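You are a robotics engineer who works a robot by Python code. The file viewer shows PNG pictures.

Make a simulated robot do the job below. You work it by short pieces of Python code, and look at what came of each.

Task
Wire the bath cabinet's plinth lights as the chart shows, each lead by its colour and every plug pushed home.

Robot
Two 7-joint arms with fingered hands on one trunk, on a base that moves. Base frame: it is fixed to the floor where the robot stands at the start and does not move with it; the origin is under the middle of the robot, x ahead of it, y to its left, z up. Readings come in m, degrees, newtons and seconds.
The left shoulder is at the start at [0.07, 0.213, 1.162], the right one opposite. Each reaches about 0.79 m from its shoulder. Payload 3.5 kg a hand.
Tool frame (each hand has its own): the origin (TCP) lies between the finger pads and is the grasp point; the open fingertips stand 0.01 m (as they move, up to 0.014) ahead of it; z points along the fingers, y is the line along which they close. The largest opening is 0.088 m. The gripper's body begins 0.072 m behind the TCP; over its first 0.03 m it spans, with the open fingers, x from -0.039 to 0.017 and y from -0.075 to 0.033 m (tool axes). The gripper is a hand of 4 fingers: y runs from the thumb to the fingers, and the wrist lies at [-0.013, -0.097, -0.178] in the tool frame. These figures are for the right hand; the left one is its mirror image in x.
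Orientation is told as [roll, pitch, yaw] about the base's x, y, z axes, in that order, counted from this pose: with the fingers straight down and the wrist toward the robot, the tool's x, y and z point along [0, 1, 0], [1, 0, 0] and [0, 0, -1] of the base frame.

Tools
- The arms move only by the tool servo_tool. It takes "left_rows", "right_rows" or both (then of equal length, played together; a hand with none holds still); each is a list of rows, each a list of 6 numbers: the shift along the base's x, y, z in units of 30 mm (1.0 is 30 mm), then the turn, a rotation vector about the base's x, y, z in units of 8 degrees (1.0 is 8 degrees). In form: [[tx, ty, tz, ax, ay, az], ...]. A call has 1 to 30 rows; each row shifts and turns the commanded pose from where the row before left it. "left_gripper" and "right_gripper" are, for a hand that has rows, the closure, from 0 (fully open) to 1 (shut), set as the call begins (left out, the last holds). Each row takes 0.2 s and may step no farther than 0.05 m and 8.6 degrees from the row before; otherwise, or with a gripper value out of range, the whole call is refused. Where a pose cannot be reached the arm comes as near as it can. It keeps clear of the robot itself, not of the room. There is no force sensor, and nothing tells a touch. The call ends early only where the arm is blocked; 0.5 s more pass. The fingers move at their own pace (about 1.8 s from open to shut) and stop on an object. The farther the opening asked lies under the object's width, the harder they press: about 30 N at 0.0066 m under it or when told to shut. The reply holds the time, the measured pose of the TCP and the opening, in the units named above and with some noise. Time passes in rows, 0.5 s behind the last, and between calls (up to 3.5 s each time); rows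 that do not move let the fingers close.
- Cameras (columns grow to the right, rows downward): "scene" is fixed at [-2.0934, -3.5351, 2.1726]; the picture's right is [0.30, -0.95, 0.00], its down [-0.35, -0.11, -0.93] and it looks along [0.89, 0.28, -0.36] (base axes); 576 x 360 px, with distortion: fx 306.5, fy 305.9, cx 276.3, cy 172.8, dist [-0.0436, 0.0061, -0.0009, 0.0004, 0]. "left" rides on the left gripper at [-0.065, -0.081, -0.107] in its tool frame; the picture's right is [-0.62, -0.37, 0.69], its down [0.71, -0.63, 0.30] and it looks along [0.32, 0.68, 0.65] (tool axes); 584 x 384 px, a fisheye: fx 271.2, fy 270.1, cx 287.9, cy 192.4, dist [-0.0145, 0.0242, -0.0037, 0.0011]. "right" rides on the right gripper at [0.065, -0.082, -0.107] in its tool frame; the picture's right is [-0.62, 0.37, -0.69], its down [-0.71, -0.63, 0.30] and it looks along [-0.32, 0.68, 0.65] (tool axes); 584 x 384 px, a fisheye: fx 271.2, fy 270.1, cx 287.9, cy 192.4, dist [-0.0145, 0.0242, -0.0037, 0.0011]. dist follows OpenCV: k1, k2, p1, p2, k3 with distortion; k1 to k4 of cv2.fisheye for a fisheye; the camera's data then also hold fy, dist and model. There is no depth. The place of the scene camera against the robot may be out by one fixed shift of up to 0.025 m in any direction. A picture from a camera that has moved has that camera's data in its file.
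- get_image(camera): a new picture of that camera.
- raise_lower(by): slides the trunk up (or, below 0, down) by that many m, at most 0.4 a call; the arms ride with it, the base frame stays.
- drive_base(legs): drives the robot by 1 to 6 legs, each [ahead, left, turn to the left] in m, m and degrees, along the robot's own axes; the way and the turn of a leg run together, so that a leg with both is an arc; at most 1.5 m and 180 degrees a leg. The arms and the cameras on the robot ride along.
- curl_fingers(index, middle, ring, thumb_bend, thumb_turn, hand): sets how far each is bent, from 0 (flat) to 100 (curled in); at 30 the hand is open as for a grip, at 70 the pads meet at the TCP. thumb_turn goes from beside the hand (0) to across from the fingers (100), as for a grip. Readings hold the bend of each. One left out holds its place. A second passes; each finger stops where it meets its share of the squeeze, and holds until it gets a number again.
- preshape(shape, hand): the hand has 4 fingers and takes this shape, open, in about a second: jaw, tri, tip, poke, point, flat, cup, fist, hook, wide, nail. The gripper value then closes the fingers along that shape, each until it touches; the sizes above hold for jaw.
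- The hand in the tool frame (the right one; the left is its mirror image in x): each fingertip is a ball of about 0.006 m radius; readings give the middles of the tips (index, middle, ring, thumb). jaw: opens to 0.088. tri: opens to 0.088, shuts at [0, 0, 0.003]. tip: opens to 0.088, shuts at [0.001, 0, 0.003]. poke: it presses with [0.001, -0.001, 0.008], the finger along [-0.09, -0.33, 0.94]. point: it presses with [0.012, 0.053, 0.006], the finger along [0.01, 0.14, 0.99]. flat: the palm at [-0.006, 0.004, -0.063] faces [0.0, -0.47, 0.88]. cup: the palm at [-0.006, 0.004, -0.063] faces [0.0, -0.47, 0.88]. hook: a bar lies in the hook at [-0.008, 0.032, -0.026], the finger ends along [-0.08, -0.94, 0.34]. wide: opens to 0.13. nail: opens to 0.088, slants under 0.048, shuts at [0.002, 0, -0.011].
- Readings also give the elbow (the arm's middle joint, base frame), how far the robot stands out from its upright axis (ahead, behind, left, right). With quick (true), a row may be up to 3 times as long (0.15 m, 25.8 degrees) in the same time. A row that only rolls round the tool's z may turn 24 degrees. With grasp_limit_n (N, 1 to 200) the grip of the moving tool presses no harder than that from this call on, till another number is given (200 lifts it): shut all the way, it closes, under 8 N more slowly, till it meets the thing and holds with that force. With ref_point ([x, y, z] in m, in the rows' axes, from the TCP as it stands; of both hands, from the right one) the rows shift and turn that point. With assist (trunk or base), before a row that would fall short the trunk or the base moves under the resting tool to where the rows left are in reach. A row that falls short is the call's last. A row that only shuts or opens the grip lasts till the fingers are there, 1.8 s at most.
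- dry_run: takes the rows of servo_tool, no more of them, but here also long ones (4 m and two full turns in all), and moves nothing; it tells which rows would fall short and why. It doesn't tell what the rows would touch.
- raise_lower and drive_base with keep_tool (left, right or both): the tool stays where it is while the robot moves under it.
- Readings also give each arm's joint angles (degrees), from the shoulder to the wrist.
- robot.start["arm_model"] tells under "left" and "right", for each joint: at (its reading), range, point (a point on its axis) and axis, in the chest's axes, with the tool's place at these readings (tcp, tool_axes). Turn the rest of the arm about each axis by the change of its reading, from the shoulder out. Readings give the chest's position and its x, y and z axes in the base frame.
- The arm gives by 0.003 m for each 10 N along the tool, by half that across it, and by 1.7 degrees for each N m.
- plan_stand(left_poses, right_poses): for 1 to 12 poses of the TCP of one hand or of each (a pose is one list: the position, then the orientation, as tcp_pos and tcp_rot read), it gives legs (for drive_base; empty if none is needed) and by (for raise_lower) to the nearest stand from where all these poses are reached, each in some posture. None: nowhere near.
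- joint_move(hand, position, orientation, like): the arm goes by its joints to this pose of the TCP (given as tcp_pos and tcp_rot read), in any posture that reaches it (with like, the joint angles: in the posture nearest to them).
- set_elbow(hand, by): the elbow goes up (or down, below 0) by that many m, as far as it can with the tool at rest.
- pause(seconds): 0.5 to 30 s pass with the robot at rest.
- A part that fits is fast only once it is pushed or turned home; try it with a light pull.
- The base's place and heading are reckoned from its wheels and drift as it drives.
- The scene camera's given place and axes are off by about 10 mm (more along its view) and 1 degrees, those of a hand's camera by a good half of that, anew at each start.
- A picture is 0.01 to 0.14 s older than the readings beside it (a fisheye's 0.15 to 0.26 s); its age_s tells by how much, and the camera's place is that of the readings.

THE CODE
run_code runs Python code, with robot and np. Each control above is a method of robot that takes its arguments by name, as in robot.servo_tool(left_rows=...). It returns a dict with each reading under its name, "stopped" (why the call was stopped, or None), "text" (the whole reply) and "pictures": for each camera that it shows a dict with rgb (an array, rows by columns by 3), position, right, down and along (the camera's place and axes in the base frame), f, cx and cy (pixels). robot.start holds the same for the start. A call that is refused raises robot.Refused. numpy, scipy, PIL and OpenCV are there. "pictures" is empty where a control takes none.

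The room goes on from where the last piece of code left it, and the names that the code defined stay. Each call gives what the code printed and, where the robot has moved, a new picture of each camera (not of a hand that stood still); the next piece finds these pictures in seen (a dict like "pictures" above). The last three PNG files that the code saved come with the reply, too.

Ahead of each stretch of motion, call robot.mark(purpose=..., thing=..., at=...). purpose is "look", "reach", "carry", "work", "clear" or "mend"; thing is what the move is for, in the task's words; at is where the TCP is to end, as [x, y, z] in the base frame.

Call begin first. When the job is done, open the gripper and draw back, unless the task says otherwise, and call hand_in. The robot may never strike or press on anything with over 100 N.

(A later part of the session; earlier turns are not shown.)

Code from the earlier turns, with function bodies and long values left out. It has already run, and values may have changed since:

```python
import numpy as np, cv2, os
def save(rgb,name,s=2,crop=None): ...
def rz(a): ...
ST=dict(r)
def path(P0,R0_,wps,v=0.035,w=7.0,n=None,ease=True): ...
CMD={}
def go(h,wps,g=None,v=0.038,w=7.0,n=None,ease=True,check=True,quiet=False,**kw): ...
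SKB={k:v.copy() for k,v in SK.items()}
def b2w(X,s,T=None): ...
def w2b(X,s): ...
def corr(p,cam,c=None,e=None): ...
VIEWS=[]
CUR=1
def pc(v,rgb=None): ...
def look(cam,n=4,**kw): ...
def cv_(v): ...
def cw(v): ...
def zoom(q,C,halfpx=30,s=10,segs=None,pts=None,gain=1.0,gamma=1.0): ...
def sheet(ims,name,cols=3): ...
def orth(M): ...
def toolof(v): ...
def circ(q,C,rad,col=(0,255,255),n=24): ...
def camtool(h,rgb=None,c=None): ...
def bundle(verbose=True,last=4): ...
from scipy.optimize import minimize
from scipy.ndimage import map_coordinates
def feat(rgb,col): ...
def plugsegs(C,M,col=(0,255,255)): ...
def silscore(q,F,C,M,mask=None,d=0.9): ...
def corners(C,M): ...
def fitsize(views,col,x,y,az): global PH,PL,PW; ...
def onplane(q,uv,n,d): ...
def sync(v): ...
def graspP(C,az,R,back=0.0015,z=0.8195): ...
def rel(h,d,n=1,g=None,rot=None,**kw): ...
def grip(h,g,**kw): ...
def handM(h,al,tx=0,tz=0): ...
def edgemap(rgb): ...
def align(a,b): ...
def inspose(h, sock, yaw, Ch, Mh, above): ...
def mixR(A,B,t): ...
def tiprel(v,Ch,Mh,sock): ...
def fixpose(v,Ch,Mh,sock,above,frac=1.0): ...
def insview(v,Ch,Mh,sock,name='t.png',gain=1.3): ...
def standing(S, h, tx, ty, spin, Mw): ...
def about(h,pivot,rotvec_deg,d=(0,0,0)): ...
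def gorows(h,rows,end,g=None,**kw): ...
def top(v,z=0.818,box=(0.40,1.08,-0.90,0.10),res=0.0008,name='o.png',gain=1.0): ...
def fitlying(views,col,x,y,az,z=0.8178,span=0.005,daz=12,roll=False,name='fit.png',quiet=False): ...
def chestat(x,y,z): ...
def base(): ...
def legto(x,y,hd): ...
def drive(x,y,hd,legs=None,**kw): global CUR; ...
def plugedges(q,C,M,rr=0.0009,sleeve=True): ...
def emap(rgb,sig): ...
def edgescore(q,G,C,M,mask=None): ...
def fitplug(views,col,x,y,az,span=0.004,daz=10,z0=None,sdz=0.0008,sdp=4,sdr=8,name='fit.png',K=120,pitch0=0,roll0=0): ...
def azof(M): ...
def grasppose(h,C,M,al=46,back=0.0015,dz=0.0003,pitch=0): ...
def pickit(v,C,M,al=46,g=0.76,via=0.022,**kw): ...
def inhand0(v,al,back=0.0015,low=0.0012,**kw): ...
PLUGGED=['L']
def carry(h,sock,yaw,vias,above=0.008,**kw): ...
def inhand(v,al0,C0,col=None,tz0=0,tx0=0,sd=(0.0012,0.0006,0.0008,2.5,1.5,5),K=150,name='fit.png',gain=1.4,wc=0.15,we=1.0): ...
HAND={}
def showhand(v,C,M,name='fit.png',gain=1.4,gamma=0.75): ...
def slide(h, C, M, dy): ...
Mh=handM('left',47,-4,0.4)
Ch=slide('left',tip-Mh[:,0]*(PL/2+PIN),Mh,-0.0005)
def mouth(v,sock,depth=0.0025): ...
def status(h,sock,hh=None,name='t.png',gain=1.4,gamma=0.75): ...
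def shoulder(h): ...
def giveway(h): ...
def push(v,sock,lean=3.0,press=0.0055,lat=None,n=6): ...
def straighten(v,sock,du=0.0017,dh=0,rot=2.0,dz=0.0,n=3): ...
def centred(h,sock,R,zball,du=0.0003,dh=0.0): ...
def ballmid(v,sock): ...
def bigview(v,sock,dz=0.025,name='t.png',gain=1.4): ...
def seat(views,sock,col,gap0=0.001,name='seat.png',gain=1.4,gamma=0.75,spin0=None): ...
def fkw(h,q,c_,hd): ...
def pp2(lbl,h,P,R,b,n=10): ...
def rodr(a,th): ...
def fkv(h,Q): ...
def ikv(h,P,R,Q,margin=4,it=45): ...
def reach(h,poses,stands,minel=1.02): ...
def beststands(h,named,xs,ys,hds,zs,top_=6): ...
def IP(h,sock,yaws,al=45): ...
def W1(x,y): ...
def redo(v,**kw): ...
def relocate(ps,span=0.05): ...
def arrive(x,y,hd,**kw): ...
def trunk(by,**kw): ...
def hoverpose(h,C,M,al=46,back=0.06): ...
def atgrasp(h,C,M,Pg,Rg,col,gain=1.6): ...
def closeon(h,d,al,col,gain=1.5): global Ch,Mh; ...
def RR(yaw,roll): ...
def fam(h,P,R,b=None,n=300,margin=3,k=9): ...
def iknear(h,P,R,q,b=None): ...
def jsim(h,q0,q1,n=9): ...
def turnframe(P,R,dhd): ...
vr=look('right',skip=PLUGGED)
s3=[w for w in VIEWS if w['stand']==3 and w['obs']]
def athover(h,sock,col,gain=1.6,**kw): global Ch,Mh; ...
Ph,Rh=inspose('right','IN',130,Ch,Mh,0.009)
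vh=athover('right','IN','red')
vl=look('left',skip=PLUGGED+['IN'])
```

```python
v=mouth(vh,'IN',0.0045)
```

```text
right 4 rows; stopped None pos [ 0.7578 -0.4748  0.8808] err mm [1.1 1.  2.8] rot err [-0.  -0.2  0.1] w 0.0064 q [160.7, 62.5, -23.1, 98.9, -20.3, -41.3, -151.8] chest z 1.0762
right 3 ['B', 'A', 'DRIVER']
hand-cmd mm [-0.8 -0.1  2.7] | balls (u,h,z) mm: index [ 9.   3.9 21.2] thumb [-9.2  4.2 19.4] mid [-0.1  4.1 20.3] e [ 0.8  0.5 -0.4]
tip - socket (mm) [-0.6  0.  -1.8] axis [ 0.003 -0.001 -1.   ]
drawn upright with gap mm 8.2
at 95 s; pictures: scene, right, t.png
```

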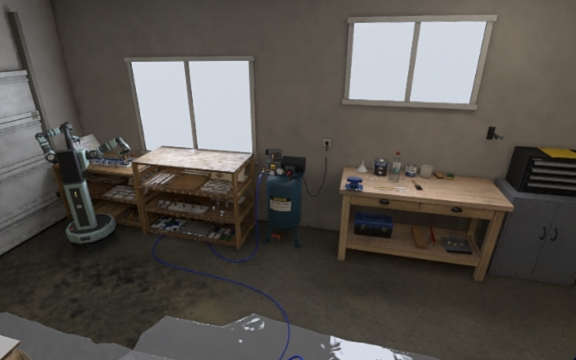

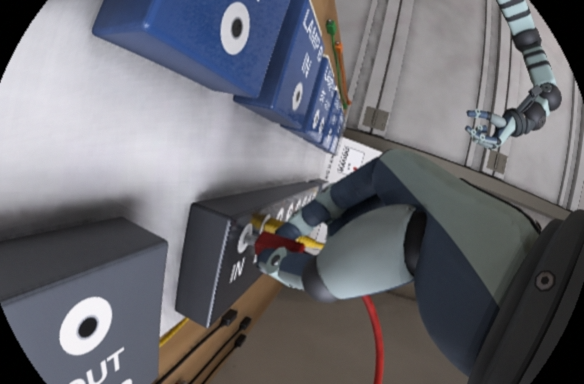

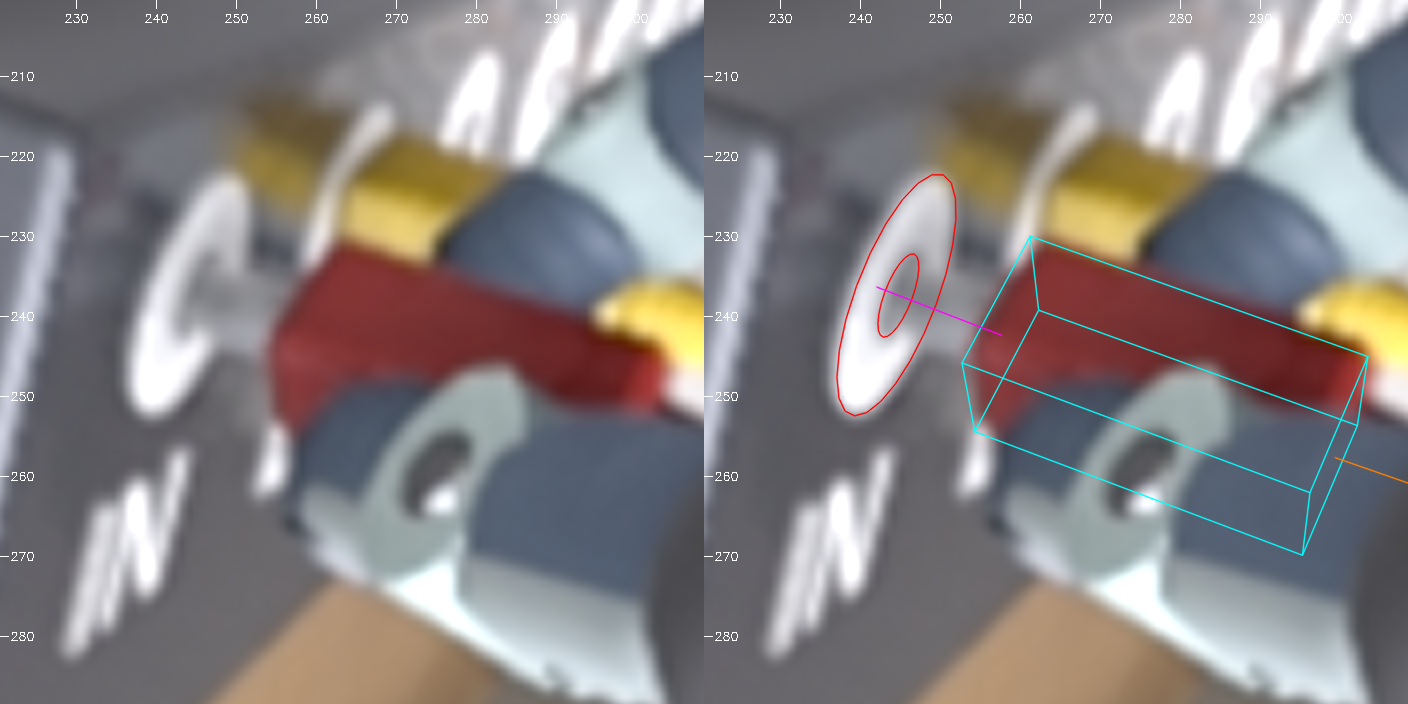

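```python
P0,R0_=CMD['right']
go('right',[(P0+np.array([0.0004,0,-0.0045]),R0_)],n=3,ease=False)
v=status('right','IN')
```

```text
right 3 rows; stopped None pos [ 0.7568 -0.476   0.878 ] err mm [-0.3 -0.2  4.5] rot err [-0.  -0.2  0.1] w 0.0052 q [156.8, 60.1, -23.9, 98.1, -26.7, -40.4, -149.1] chest z 1.0765
right 3 ['B', 'A', 'DRIVER']
hand-cmd mm [-1.1 -0.   4.3] | balls (u,h,z) mm: index [ 9.3  3.2 16.3] thumb [-8.   5.5 18.4] mid [ 0.6  4.4 17.3] e [-0.1 -0.1 -0.5]
tip - socket (mm) [-0.4  0.1 -4.7] axis [ 0.006  0.002 -1.   ]
drawn upright with gap mm 5.3
at 96 s; pictures: scene, t.png
```

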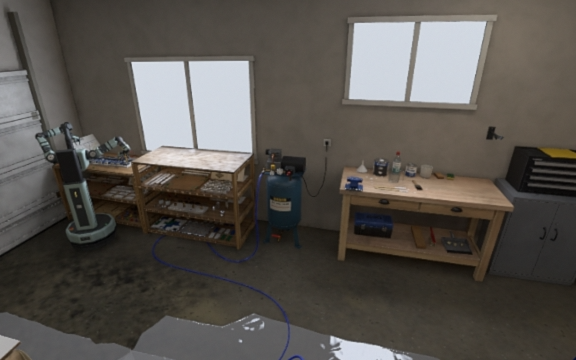

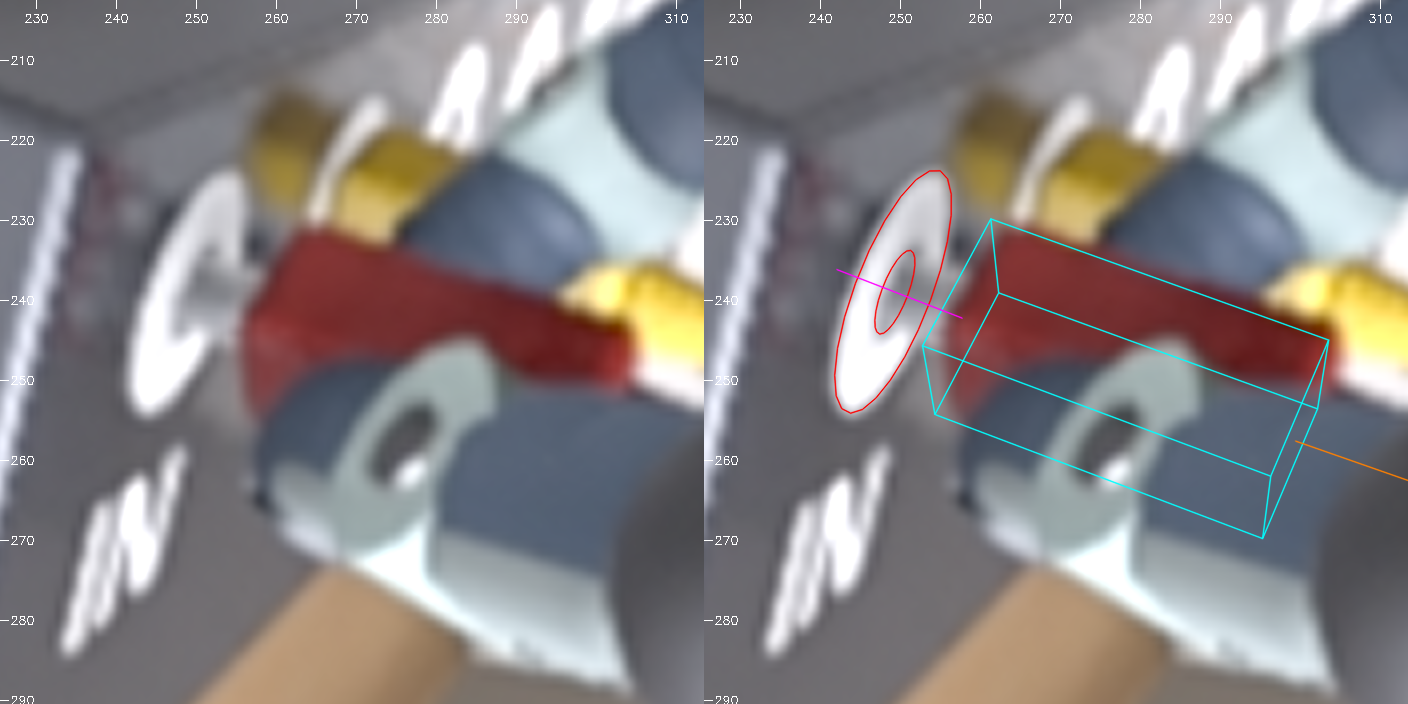

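```python
print(v['st']['right_fingertips'])
ag=HAND['ang'].copy()
C2,M2=inhand(v,ag[0],Ch,'red',ag[1],ag[2],sd=(0.0015,0.0008,0.0015,4,3,6),we=0.7,gain=1.8)
tiprel(v,C2,M2,'IN')
vl=look('left',6,skip=PLUGGED+['IN']); bundle(last=1)
S=b2w(SKB['IN'],CUR)
sheet([zoom(cw(vl),S+[0,0,0.015],22,14,gain=1.5,gamma=0.8)],'t2.png')
```

```text
[[0.0013, 0.0094, 0.004], [-0.007, -0.0022, -0.0501], [-0.0209, -0.0026, -0.0559], [0.0012, -0.0078, 0.0007]]
in hand: d(mm) [-0.8  1.   0.9] alpha,tz,tx [ 44.2  -2.  -12.9] tip [0.0131 0.0007 0.0208]
tip - socket (mm) [ 0.1  1.3 -3.9] axis [ 0.024 -0.005 -1.   ]
left 11 ['DOORR', 'E', 'D', 'COUT', 'CIN', 'B', 'DIMMER', 'R', 'DIM', '4', '3']
('left', [-3.8, 3.7, 0.1], [-0.16, -0.24, 0.27]) ('right', [1.2, -0.0, 3.6], [0.61, -0.58, -0.15]) sd [[0.3, 0.3, 0.4], [0.2, 0.3, 0.4]]
stand 4 [-2.59 -1.51 -1.13] z 0.8579
  left 4 11 rms 0.03 max 0.08 [-0.3 -0.4 -0.1] [-0.05  0.01 -0.03]
at 96 s; pictures: fit.png, t2.png
```

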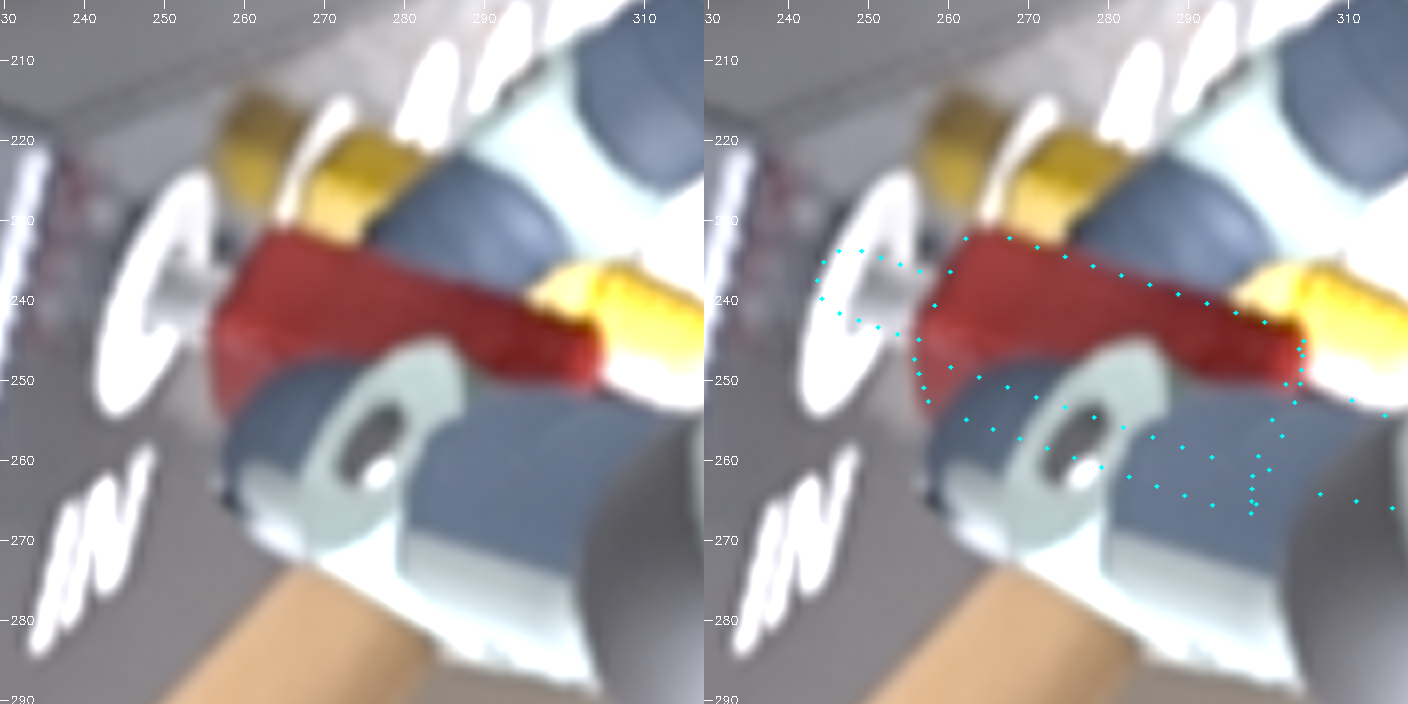

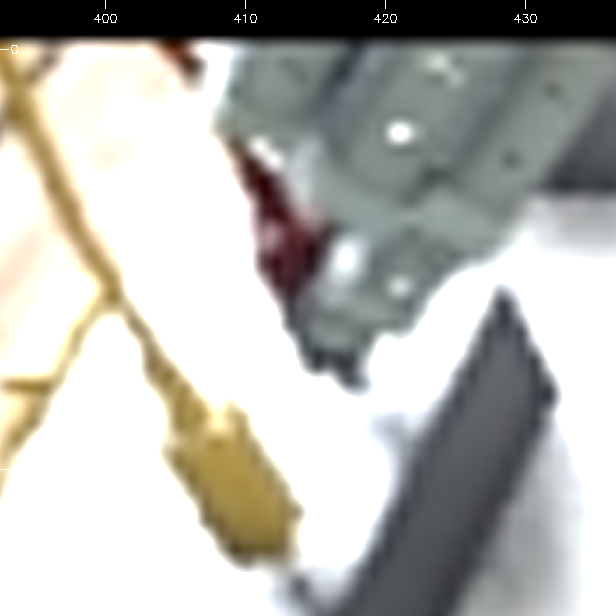

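```python
P0,R0_=CMD['right']
go('right',[(P0+np.array([0.0003,-0.0014,-0.0012]),R0_)],n=2,ease=False)
v=status('right','IN'); print(v['st']['right_fingertips'])
```

```text
right 2 rows; stopped None pos [ 0.7565 -0.4766  0.8766] err mm [-0.9  0.6  4.3] rot err [ 0.  -0.4  0.1] w 0.005 q [154.4, 58.6, -24.7, 97.4, -31.1, -39.9, -147.3] chest z 1.0769
right 3 ['B', 'A', 'DRIVER']
hand-cmd mm [-0.6  0.8  4.6] | balls (u,h,z) mm: index [ 8.4  3.2 15.4] thumb [-8.7  4.6 17.3] mid [-0.2  3.9 16.4] e [-0.9 -0.1 -0.6]
tip - socket (mm) [ 0.2 -0.6 -5.6] axis [ 0.006  0.001 -1.   ]
drawn upright with gap mm 4.4
[[0.0013, 0.0094, 0.004], [-0.007, -0.0022, -0.0501], [-0.0209, -0.0026, -0.0559], [0.0007, -0.0076, 0.0016]]
at 97 s; pictures: scene, t.png
```

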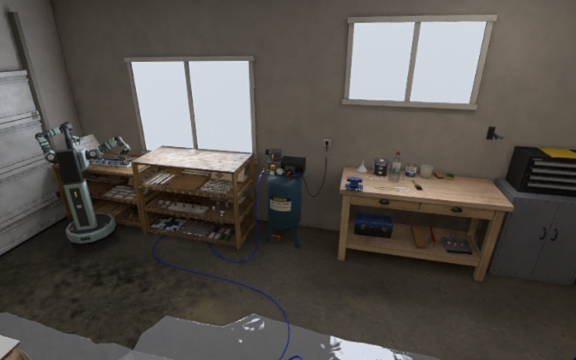

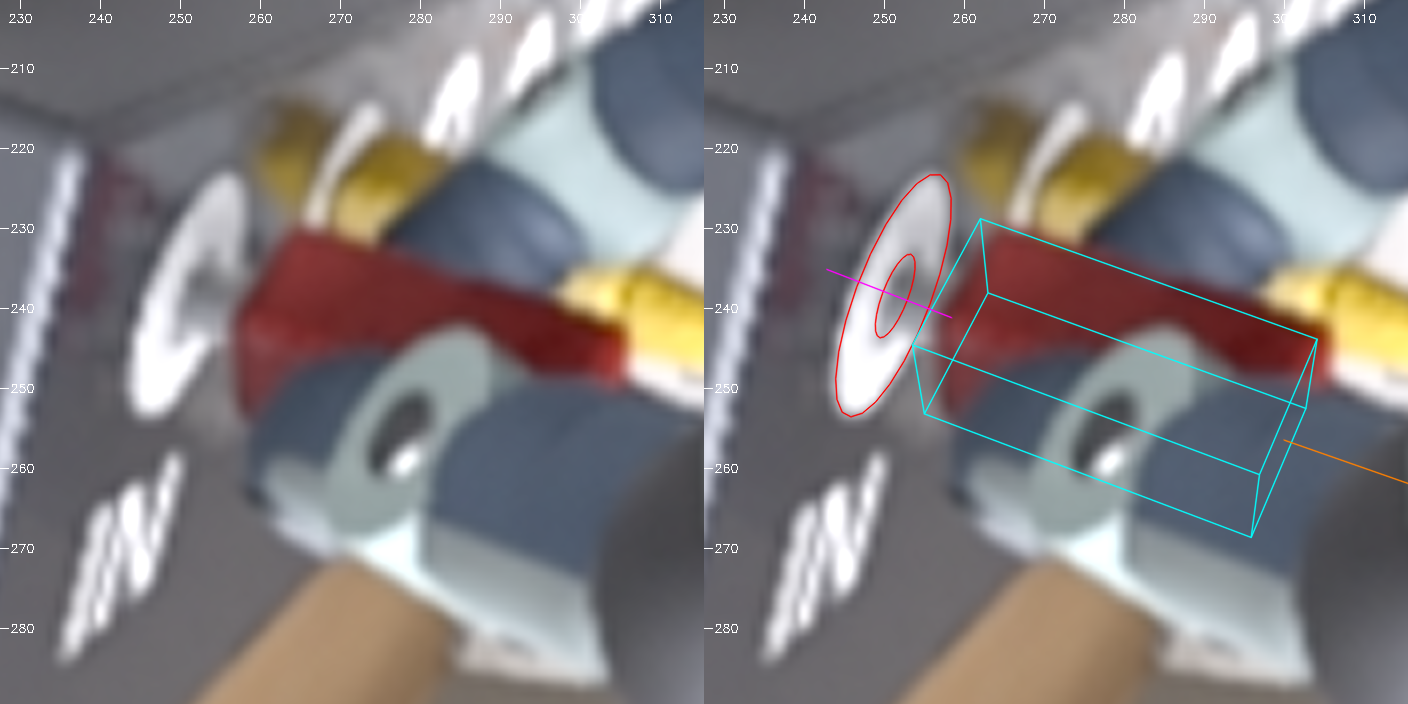

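```python
P0,R0_=CMD['right']
go('right',[(P0-giveway('right')*0.003,R0_)],n=2,ease=False)
v=status('right','IN'); print(v['st']['right_fingertips'], giveway('right'))
```

```text
right 2 rows; stopped None pos [ 0.7554 -0.4756  0.8755] err mm [-1.   1.8  6.2] rot err [ 0.1 -0.6  0.2] w 0.0048 q [153.9, 58.7, -24.4, 97.5, -31.2, -39.5, -147.6] chest z 1.0769
right 3 ['B', 'A', 'DRIVER']
hand-cmd mm [-0.6  1.7  5.6] | balls (u,h,z) mm: index [ 9.9  3.9 15.1] thumb [-7.1  4.5 15.4] mid [ 1.4  4.2 15.3] e [-0.4 -0.2 -0.9]
tip - socket (mm) [-0.9  0.1 -7.6] axis [ 0.009  0.004 -1.   ]
drawn upright with gap mm 2.4
[[0.0002, 0.0098, 0.0027], [-0.007, -0.0022, -0.0501], [-0.0209, -0.0026, -0.0559], [0.0002, -0.0072, 0.0018]] [0.3423 0.0521 1.    ]
at 98 s; pictures: scene, t.png
```

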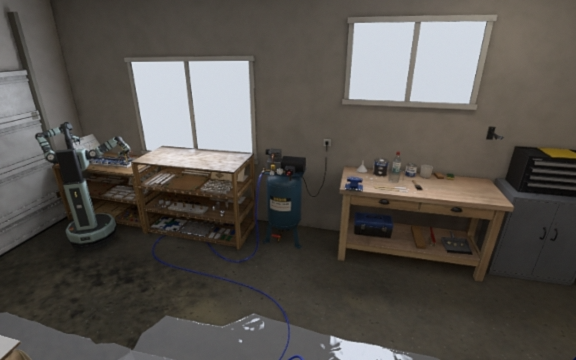

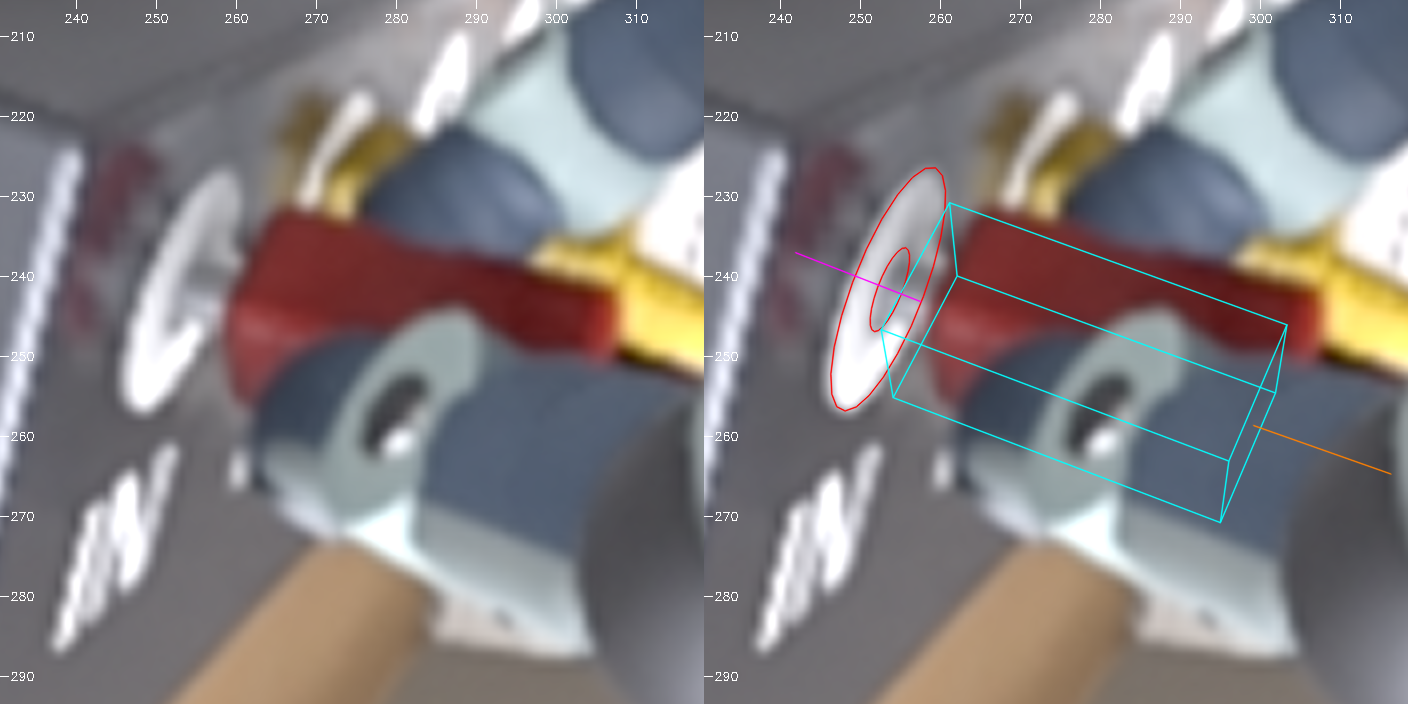

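```python
v=straighten(v,'IN',du=0.0025,dh=0,rot=1.5,n=3); print(v['st']['right_fingertips'])
```

```text
right 3 rows; stopped None pos [ 0.7578 -0.477   0.8766] err mm [-0.5  2.6  7.3] rot err [ 0.4 -0.5  0.3] w 0.005 q [153.5, 60.4, -23.6, 95.8, -31.7, -41.6, -146.6] chest z 1.0768
right 2 ['A', 'DRIVER']
hand-cmd mm [-1.3  2.7  6.1] | balls (u,h,z) mm: index [ 9.6  2.4 15.1] thumb [-8.6  3.6 16.4] mid [ 0.5  3.  15.7] e [ 0.5 -0.4 -0.6]
tip - socket (mm) [ 0.  -0.6 -7.1] axis [-0.006  0.028 -1.   ]
drawn upright with gap mm 0
[[-0.0001, 0.0112, 0.0042], [-0.007, -0.0022, -0.0501], [-0.0209, -0.0026, -0.0559], [-0.0008, -0.0069, 0.0019]]
at 99 s; pictures: scene, t.png
```

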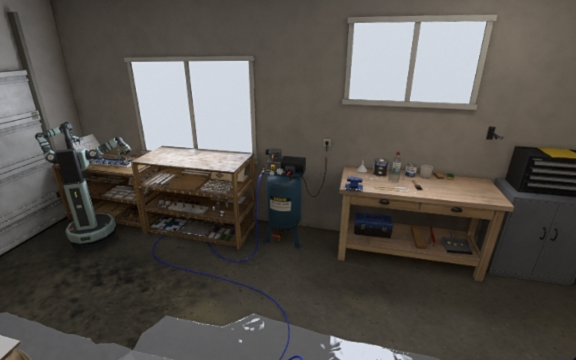

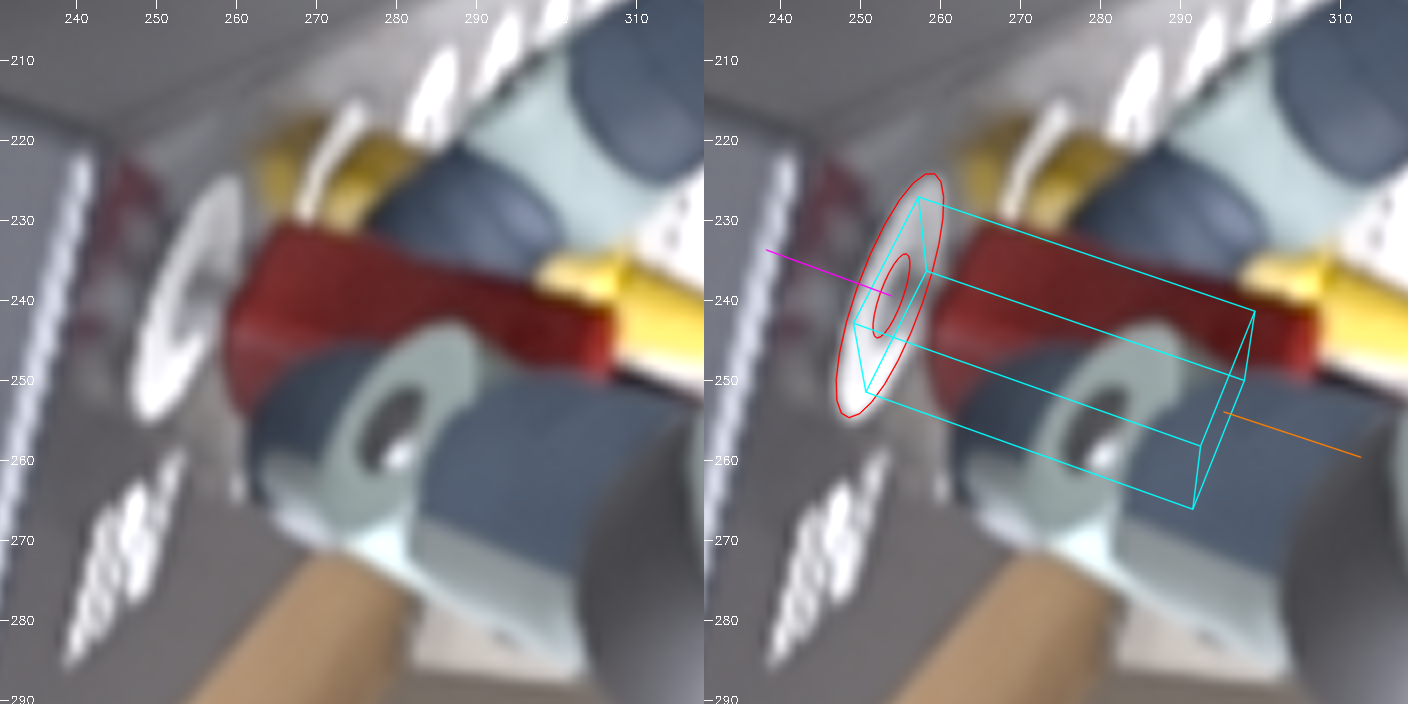

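```python
def rise(v,sock,zb=0.0375,g=0.81,du=0.0003,dh=0.0,R=None):
    h=v['cam']; Pt,Rt=toolof(v); R=CMD[h][1] if R is None else R
    P1=centred(h,sock,R,zb,du,dh); P0=CMD[h][0]
    mid=np.r_[P1[:2]*0.3+Pt[:2]*0.7,Pt[2]]
    rows=path(P0,CMD[h][1],[(mid,R)],n=1,ease=False)+[[0.]*6]+path(mid,R,[(P1,R)],n=2,ease=False)
    return gorows(h,rows,(P1,R),g=g)
Ph,Rh=inspose('right','IN',130,Ch,Mh,0.0)
rise(v,'IN',R=Rh)
v=look('right',6,skip=PLUGGED+['IN'],half=0.016); bundle(verbose=False); print(np.round(ballmid(v,'IN')*1000,1)); print(v['st']['right_fingertips'])
seat([v],'IN','red');
```

```text
right 4 rows; stopped None pos [ 0.7584 -0.473   0.8997] err [-0.3 -0.4  1. ] w 0.0201 q [156.1, 54.5, -27.2, 97.8, -35.6, -40.2, -142.5] chest z 1.076
right 7 ['COUT', 'CIN', 'B', 'A', '3', '2', 'DRIVER']
[-1.6 -0.  38.3]
[[0.0004, 0.016, 0.0035], [-0.0075, -0.0022, -0.0482], [-0.0207, -0.0036, -0.0535], [-0.0006, -0.0135, 0.0007]]
IN gap mm 5.1 lean -2.6 0.0 spin 56
at 100 s; pictures: scene, right, seat.png
```

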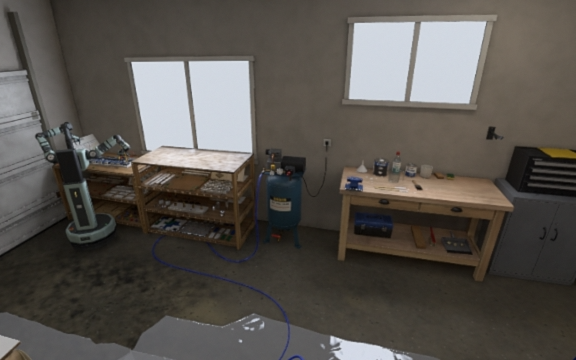

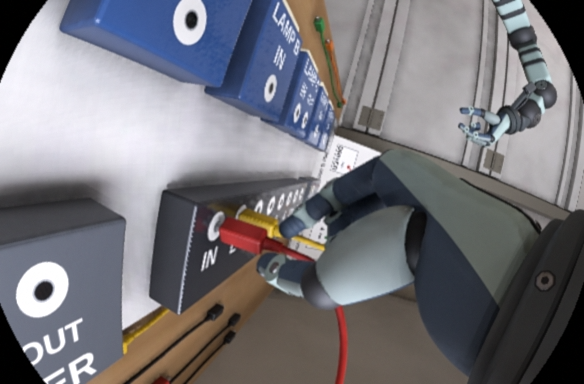

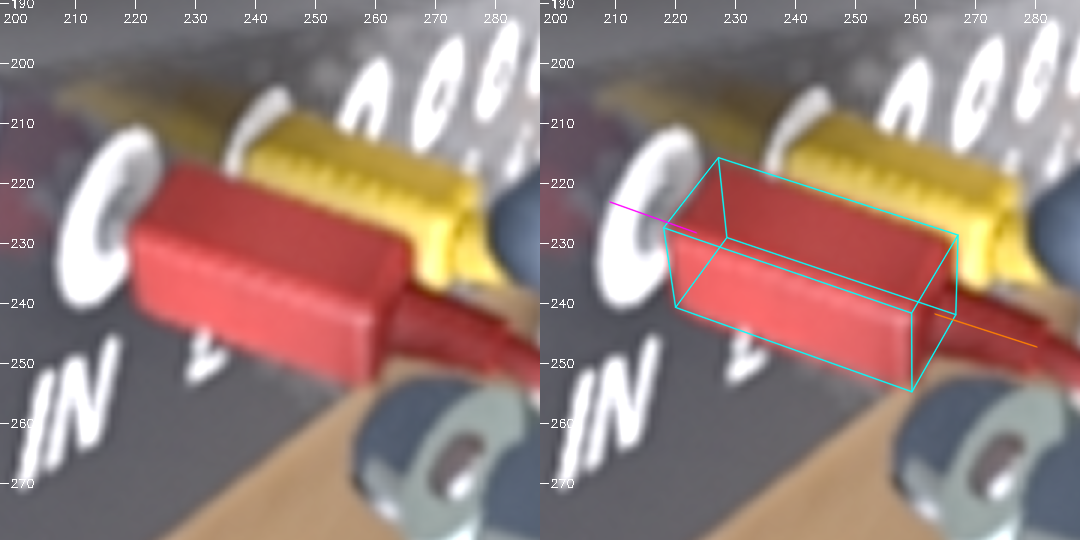

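```python
def toppress(v,sock,load=0.007,drop=0.0075,lat=(0,0),n=4):
    # shut on the strain relief, then press on the shoulder
    h=v['cam']; b=ballmid(v,sock); P0,R0_=CMD[h]; d=np.array([-b[0]+lat[0],-b[1]+lat[1],0])
    P1=P0+d; P2=P1+[0,0,-drop]-giveway(h)*load
    rows=[list(map(float,d/0.03))+[0,0,0]]+[[0.]*6]+path(P1,R0_,[(P1+[0,0,-0.003],R0_),(P2,R0_)],n=n,ease=False)
    robot.mark(purpose='work',thing='push plug home in socket '+sock,at=list(map(float,P1+[0,0,-drop])))
    gorows(h,rows,(P2,R0_),g=1.0); HAND['load']=giveway(h)*load
    return status(h,sock,hh=0)
v=toppress(v,'IN',lat=(-0.0003,0.0003)); print(v['st']['right_fingertips'])
```

```text
right 6 rows; stopped None pos [ 0.7585 -0.4669  0.895 ] err [ 0.5  5.7 10.8] w 0.0001 q [154.0, 55.2, -25.7, 97.3, -36.3, -39.3, -143.6] chest z 1.0762
right 5 ['CIN', 'B', '3', '2', 'DRIVER']
hand-cmd mm [ 0.8  6.  10.4] | balls (u,h,z) mm: index [-0.5 -1.2 34.1] thumb [ 8.3 -3.4 40.3] mid [ 3.9 -2.3 37.2] e [-0.8 -0.1 -0.5]
tip - socket (mm) [ 2.3  9.4 12.1] axis [ 0.02   0.011 -1.   ]
drawn upright with gap mm 0
[[0.0026, -0.0057, 0.0007], [-0.0081, -0.003, -0.0452], [-0.0213, -0.006, -0.0505], [-0.0034, 0.0032, -0.0018]]
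at 102 s; pictures: scene, right, t.png
```

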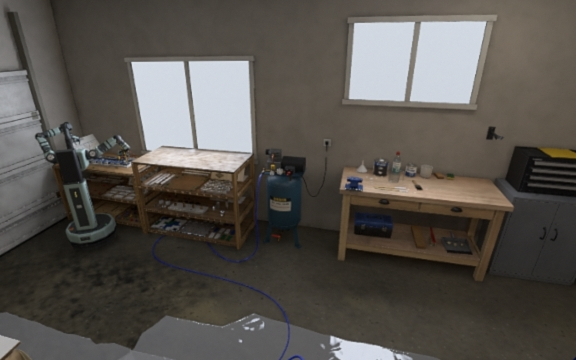

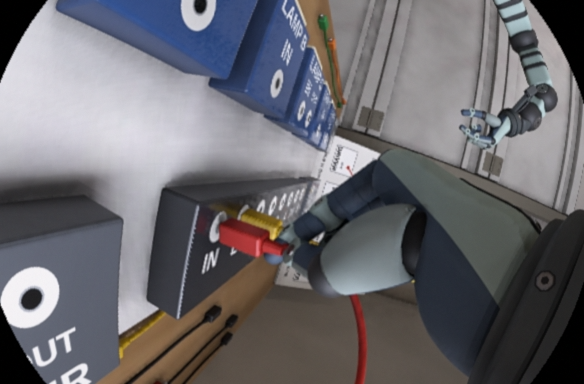

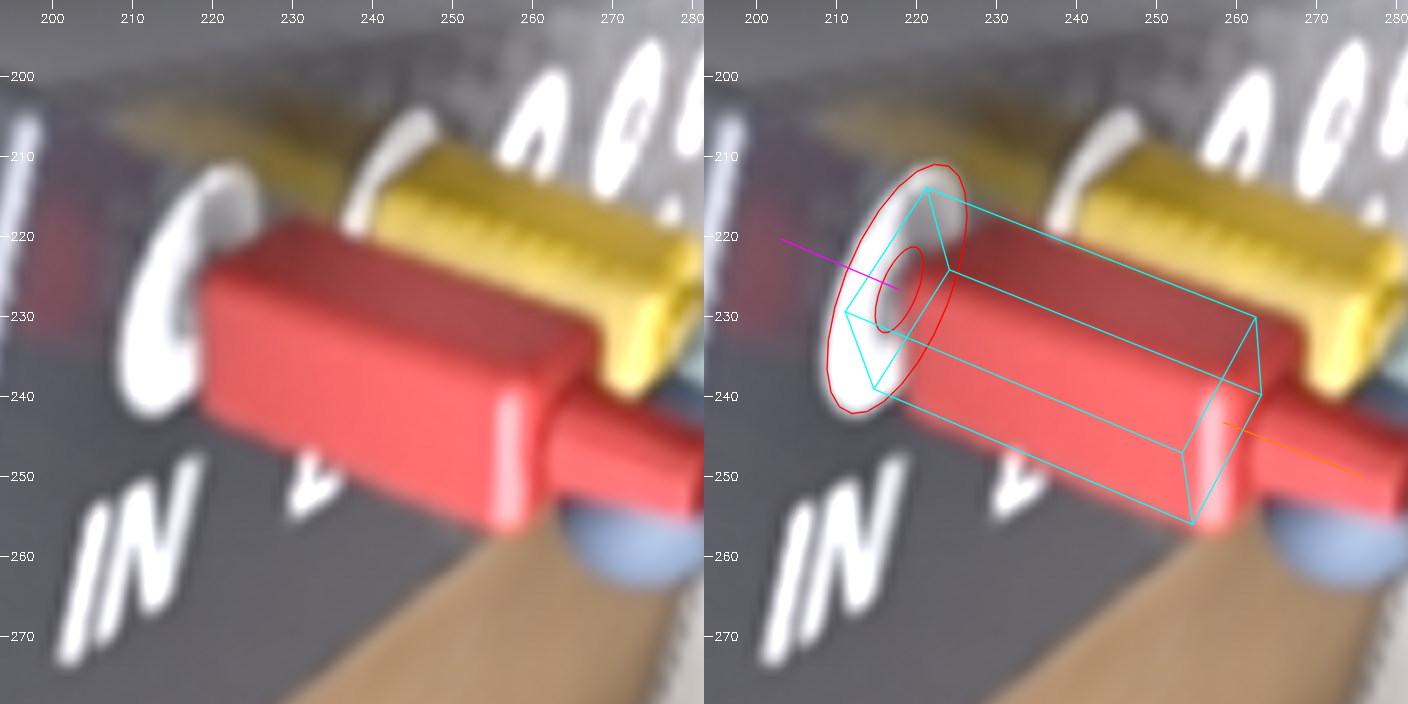

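```python
bigview(v,'IN',0.03)
seat([v],'IN','red');
```

```text
IN gap mm 3.3 lean -1.8 -1.4 spin 69
at 102 s; pictures: t.png, seat.png
```

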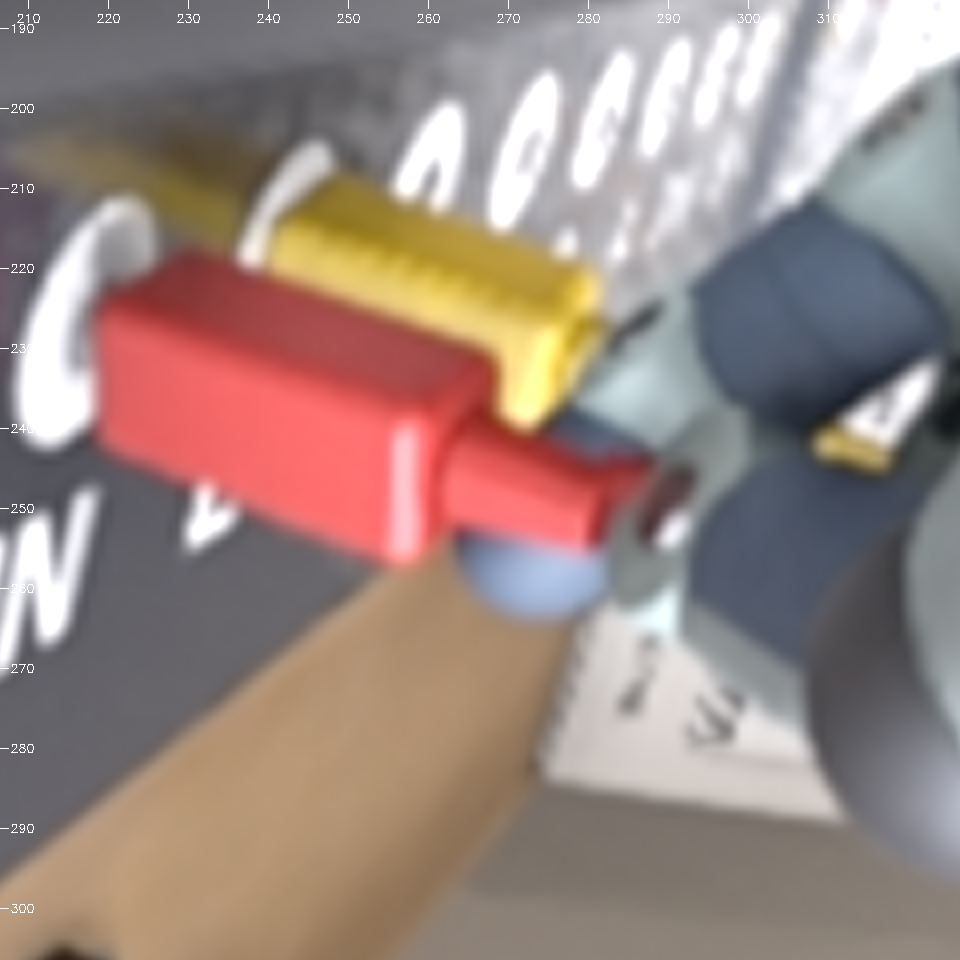

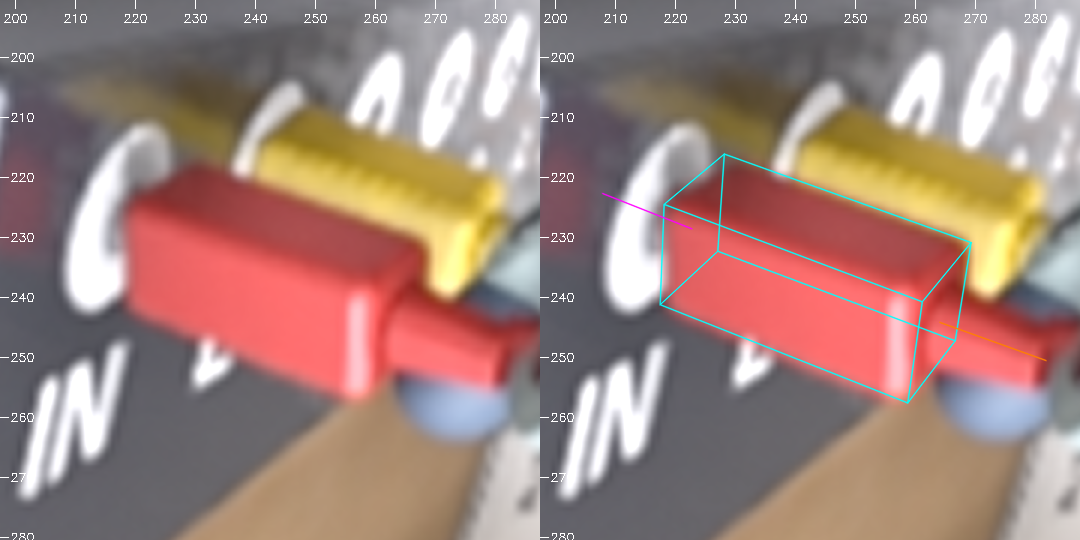

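```python
def compl(h,K=(1,1,1,1,0.35,0.35,0.35)):
    q=np.array(ST[h+'_joint angles'],float)[None]; p,r_,pts,axs=fkv(h,q); A=rz(base()[2])
    J=np.cross(axs[0],p[0]-pts[0]).T; C=A@J@np.diag(1/np.array(K))@J.T@A.T; return C
for K in [(1,1,1,1,0.35,0.35,0.35),(1,1,1,1,1,1,1),(1,1,0.5,0.5,0.2,0.2,0.2)]:
    C=compl('right',K); print(K,np.round(C[:,2]/C[2,2],2), np.round(C/C[2,2],2).tolist())
def seatfree(v,sock,col,lsd=8,starts=((0,0),(4,-6),(-4,-6),(0,6),(5,-10)),gain=1.4,gamma=0.75,spins=None):
    q=cw(v); S=b2w(SKB[sock],CUR); M0=np.array([[0,0,-1.],[0,1,0],[1,0,0]]).T
    def mk(a):
        C,M=standing(S+[a[4]*0.0003,a[5]*0.0003,-0.002],a[0]/1000+0.002,a[1],a[2],a[3]*5,M0); return C,M
    G=emap(q['rgb'],0.6)
    def sc(C,M):
        uv,n,W=plugedges(q,C,M); keep=np.ones(len(W),bool); keep[-18:-6]=False
        x=np.clip(uv[:,0],0,582.9); y=np.clip(uv[:,1],0,382.9)
        smp=lambda I: np.stack([map_coordinates(I[...,k],[y,x],order=1) for k in range(3)],1)
        g=np.linalg.norm(smp(G[0])*n[:,:1]+smp(G[1])*n[:,1:],axis=1); g=g/(g+0.1)*1.4
        return (g*W*keep).sum()/50
    cost=lambda a:-150*sc(*mk(a))+0.5*((a[1]/lsd)**2+(a[2]/lsd)**2+a[4]**2+a[5]**2); res=[]
    for tx,ty in starts:
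        a0=min((np.array([g,tx,ty,s,0,0.]) for g in (0,1,2,3,4,5,6) for s in (np.arange(0,18,1.5) if spins is None else np.array(spins)/5)),key=cost)
        r=minimize(cost,a0,method='Nelder-Mead',options=dict(initial_simplex=np.vstack([a0,a0+np.diag([.7,2,2,.7,.7,.7])]),xatol=0.03,fatol=0.02,maxfev=700)); res.append((r.fun,r.x)); print('  ',round(r.fun,1),np.round(r.x*[1,1,1,5,1,1],1))
    a=min(res,key=lambda t:t[0])[1]; C,M=mk(a)
    sheet([zoom(q,C,40,8,segs=sg,gain=gain,gamma=gamma) for sg in (None,plugsegs(C,M))],'seat.png'); return a
a=seatfree(v,'IN','red')
```

```text
(1, 1, 1, 1, 0.35, 0.35, 0.35) [0.37 0.51 1.  ] [[0.69, -0.11, 0.37], [-0.11, 0.59, 0.51], [0.37, 0.51, 1.0]]
(1, 1, 1, 1, 1, 1, 1) [0.41 0.46 1.  ] [[0.61, -0.12, 0.41], [-0.12, 0.59, 0.46], [0.41, 0.46, 1.0]]
(1, 1, 0.5, 0.5, 0.2, 0.2, 0.2) [0.38 0.59 1.  ] [[0.86, -0.18, 0.38], [-0.18, 0.76, 0.59], [0.38, 0.59, 1.0]]
   -95.1 [  4.7  -4.5 -10.   69.3   0.   -0.5]
   -70.8 [ 1.5  3.5 -3.2 13.3  1.7 -0.6]
   -95.1 [  4.7  -4.5 -10.   69.3   0.   -0.5]
   -95.0 [  4.8  -4.6 -10.3  69.3  -0.   -0.6]
   -70.8 [ 1.5  3.6 -3.  12.9  1.6 -0.5]
at 102 s; pictures: seat.png
```

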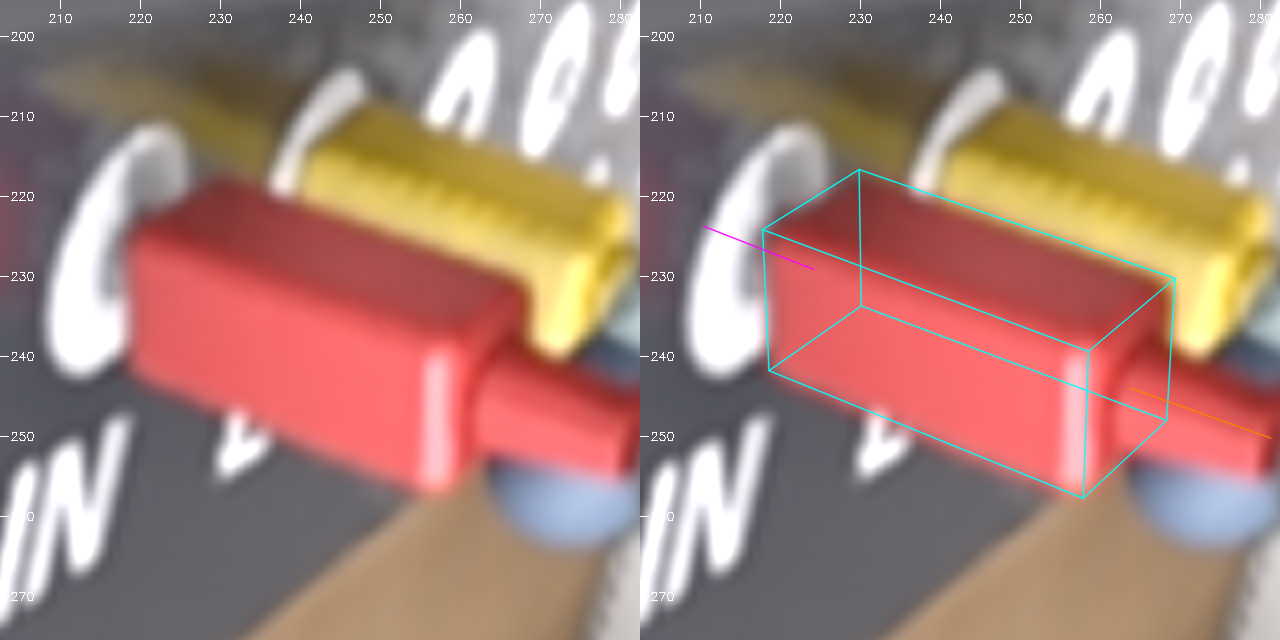

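```python
vp=VIEWS[-2]; a=seatfree(vp,'IN','red')
```

```text
-94.9 [ 4.3 -1.6  4.2 59.4 -0.2 -0.3]
   -57.7 [ 1.7  6.9 -4.5 23.4 -0.1 -0. ]
   -95.9 [ 6.2 -4.9 -6.3 56.4 -0.1 -0.3]
   -94.9 [ 4.3 -1.6  4.1 59.4 -0.2 -0.2]
   -55.7 [ 5.3  7.4 -2.5 19.1  0.4  0. ]
at 102 s; pictures: seat.png
```

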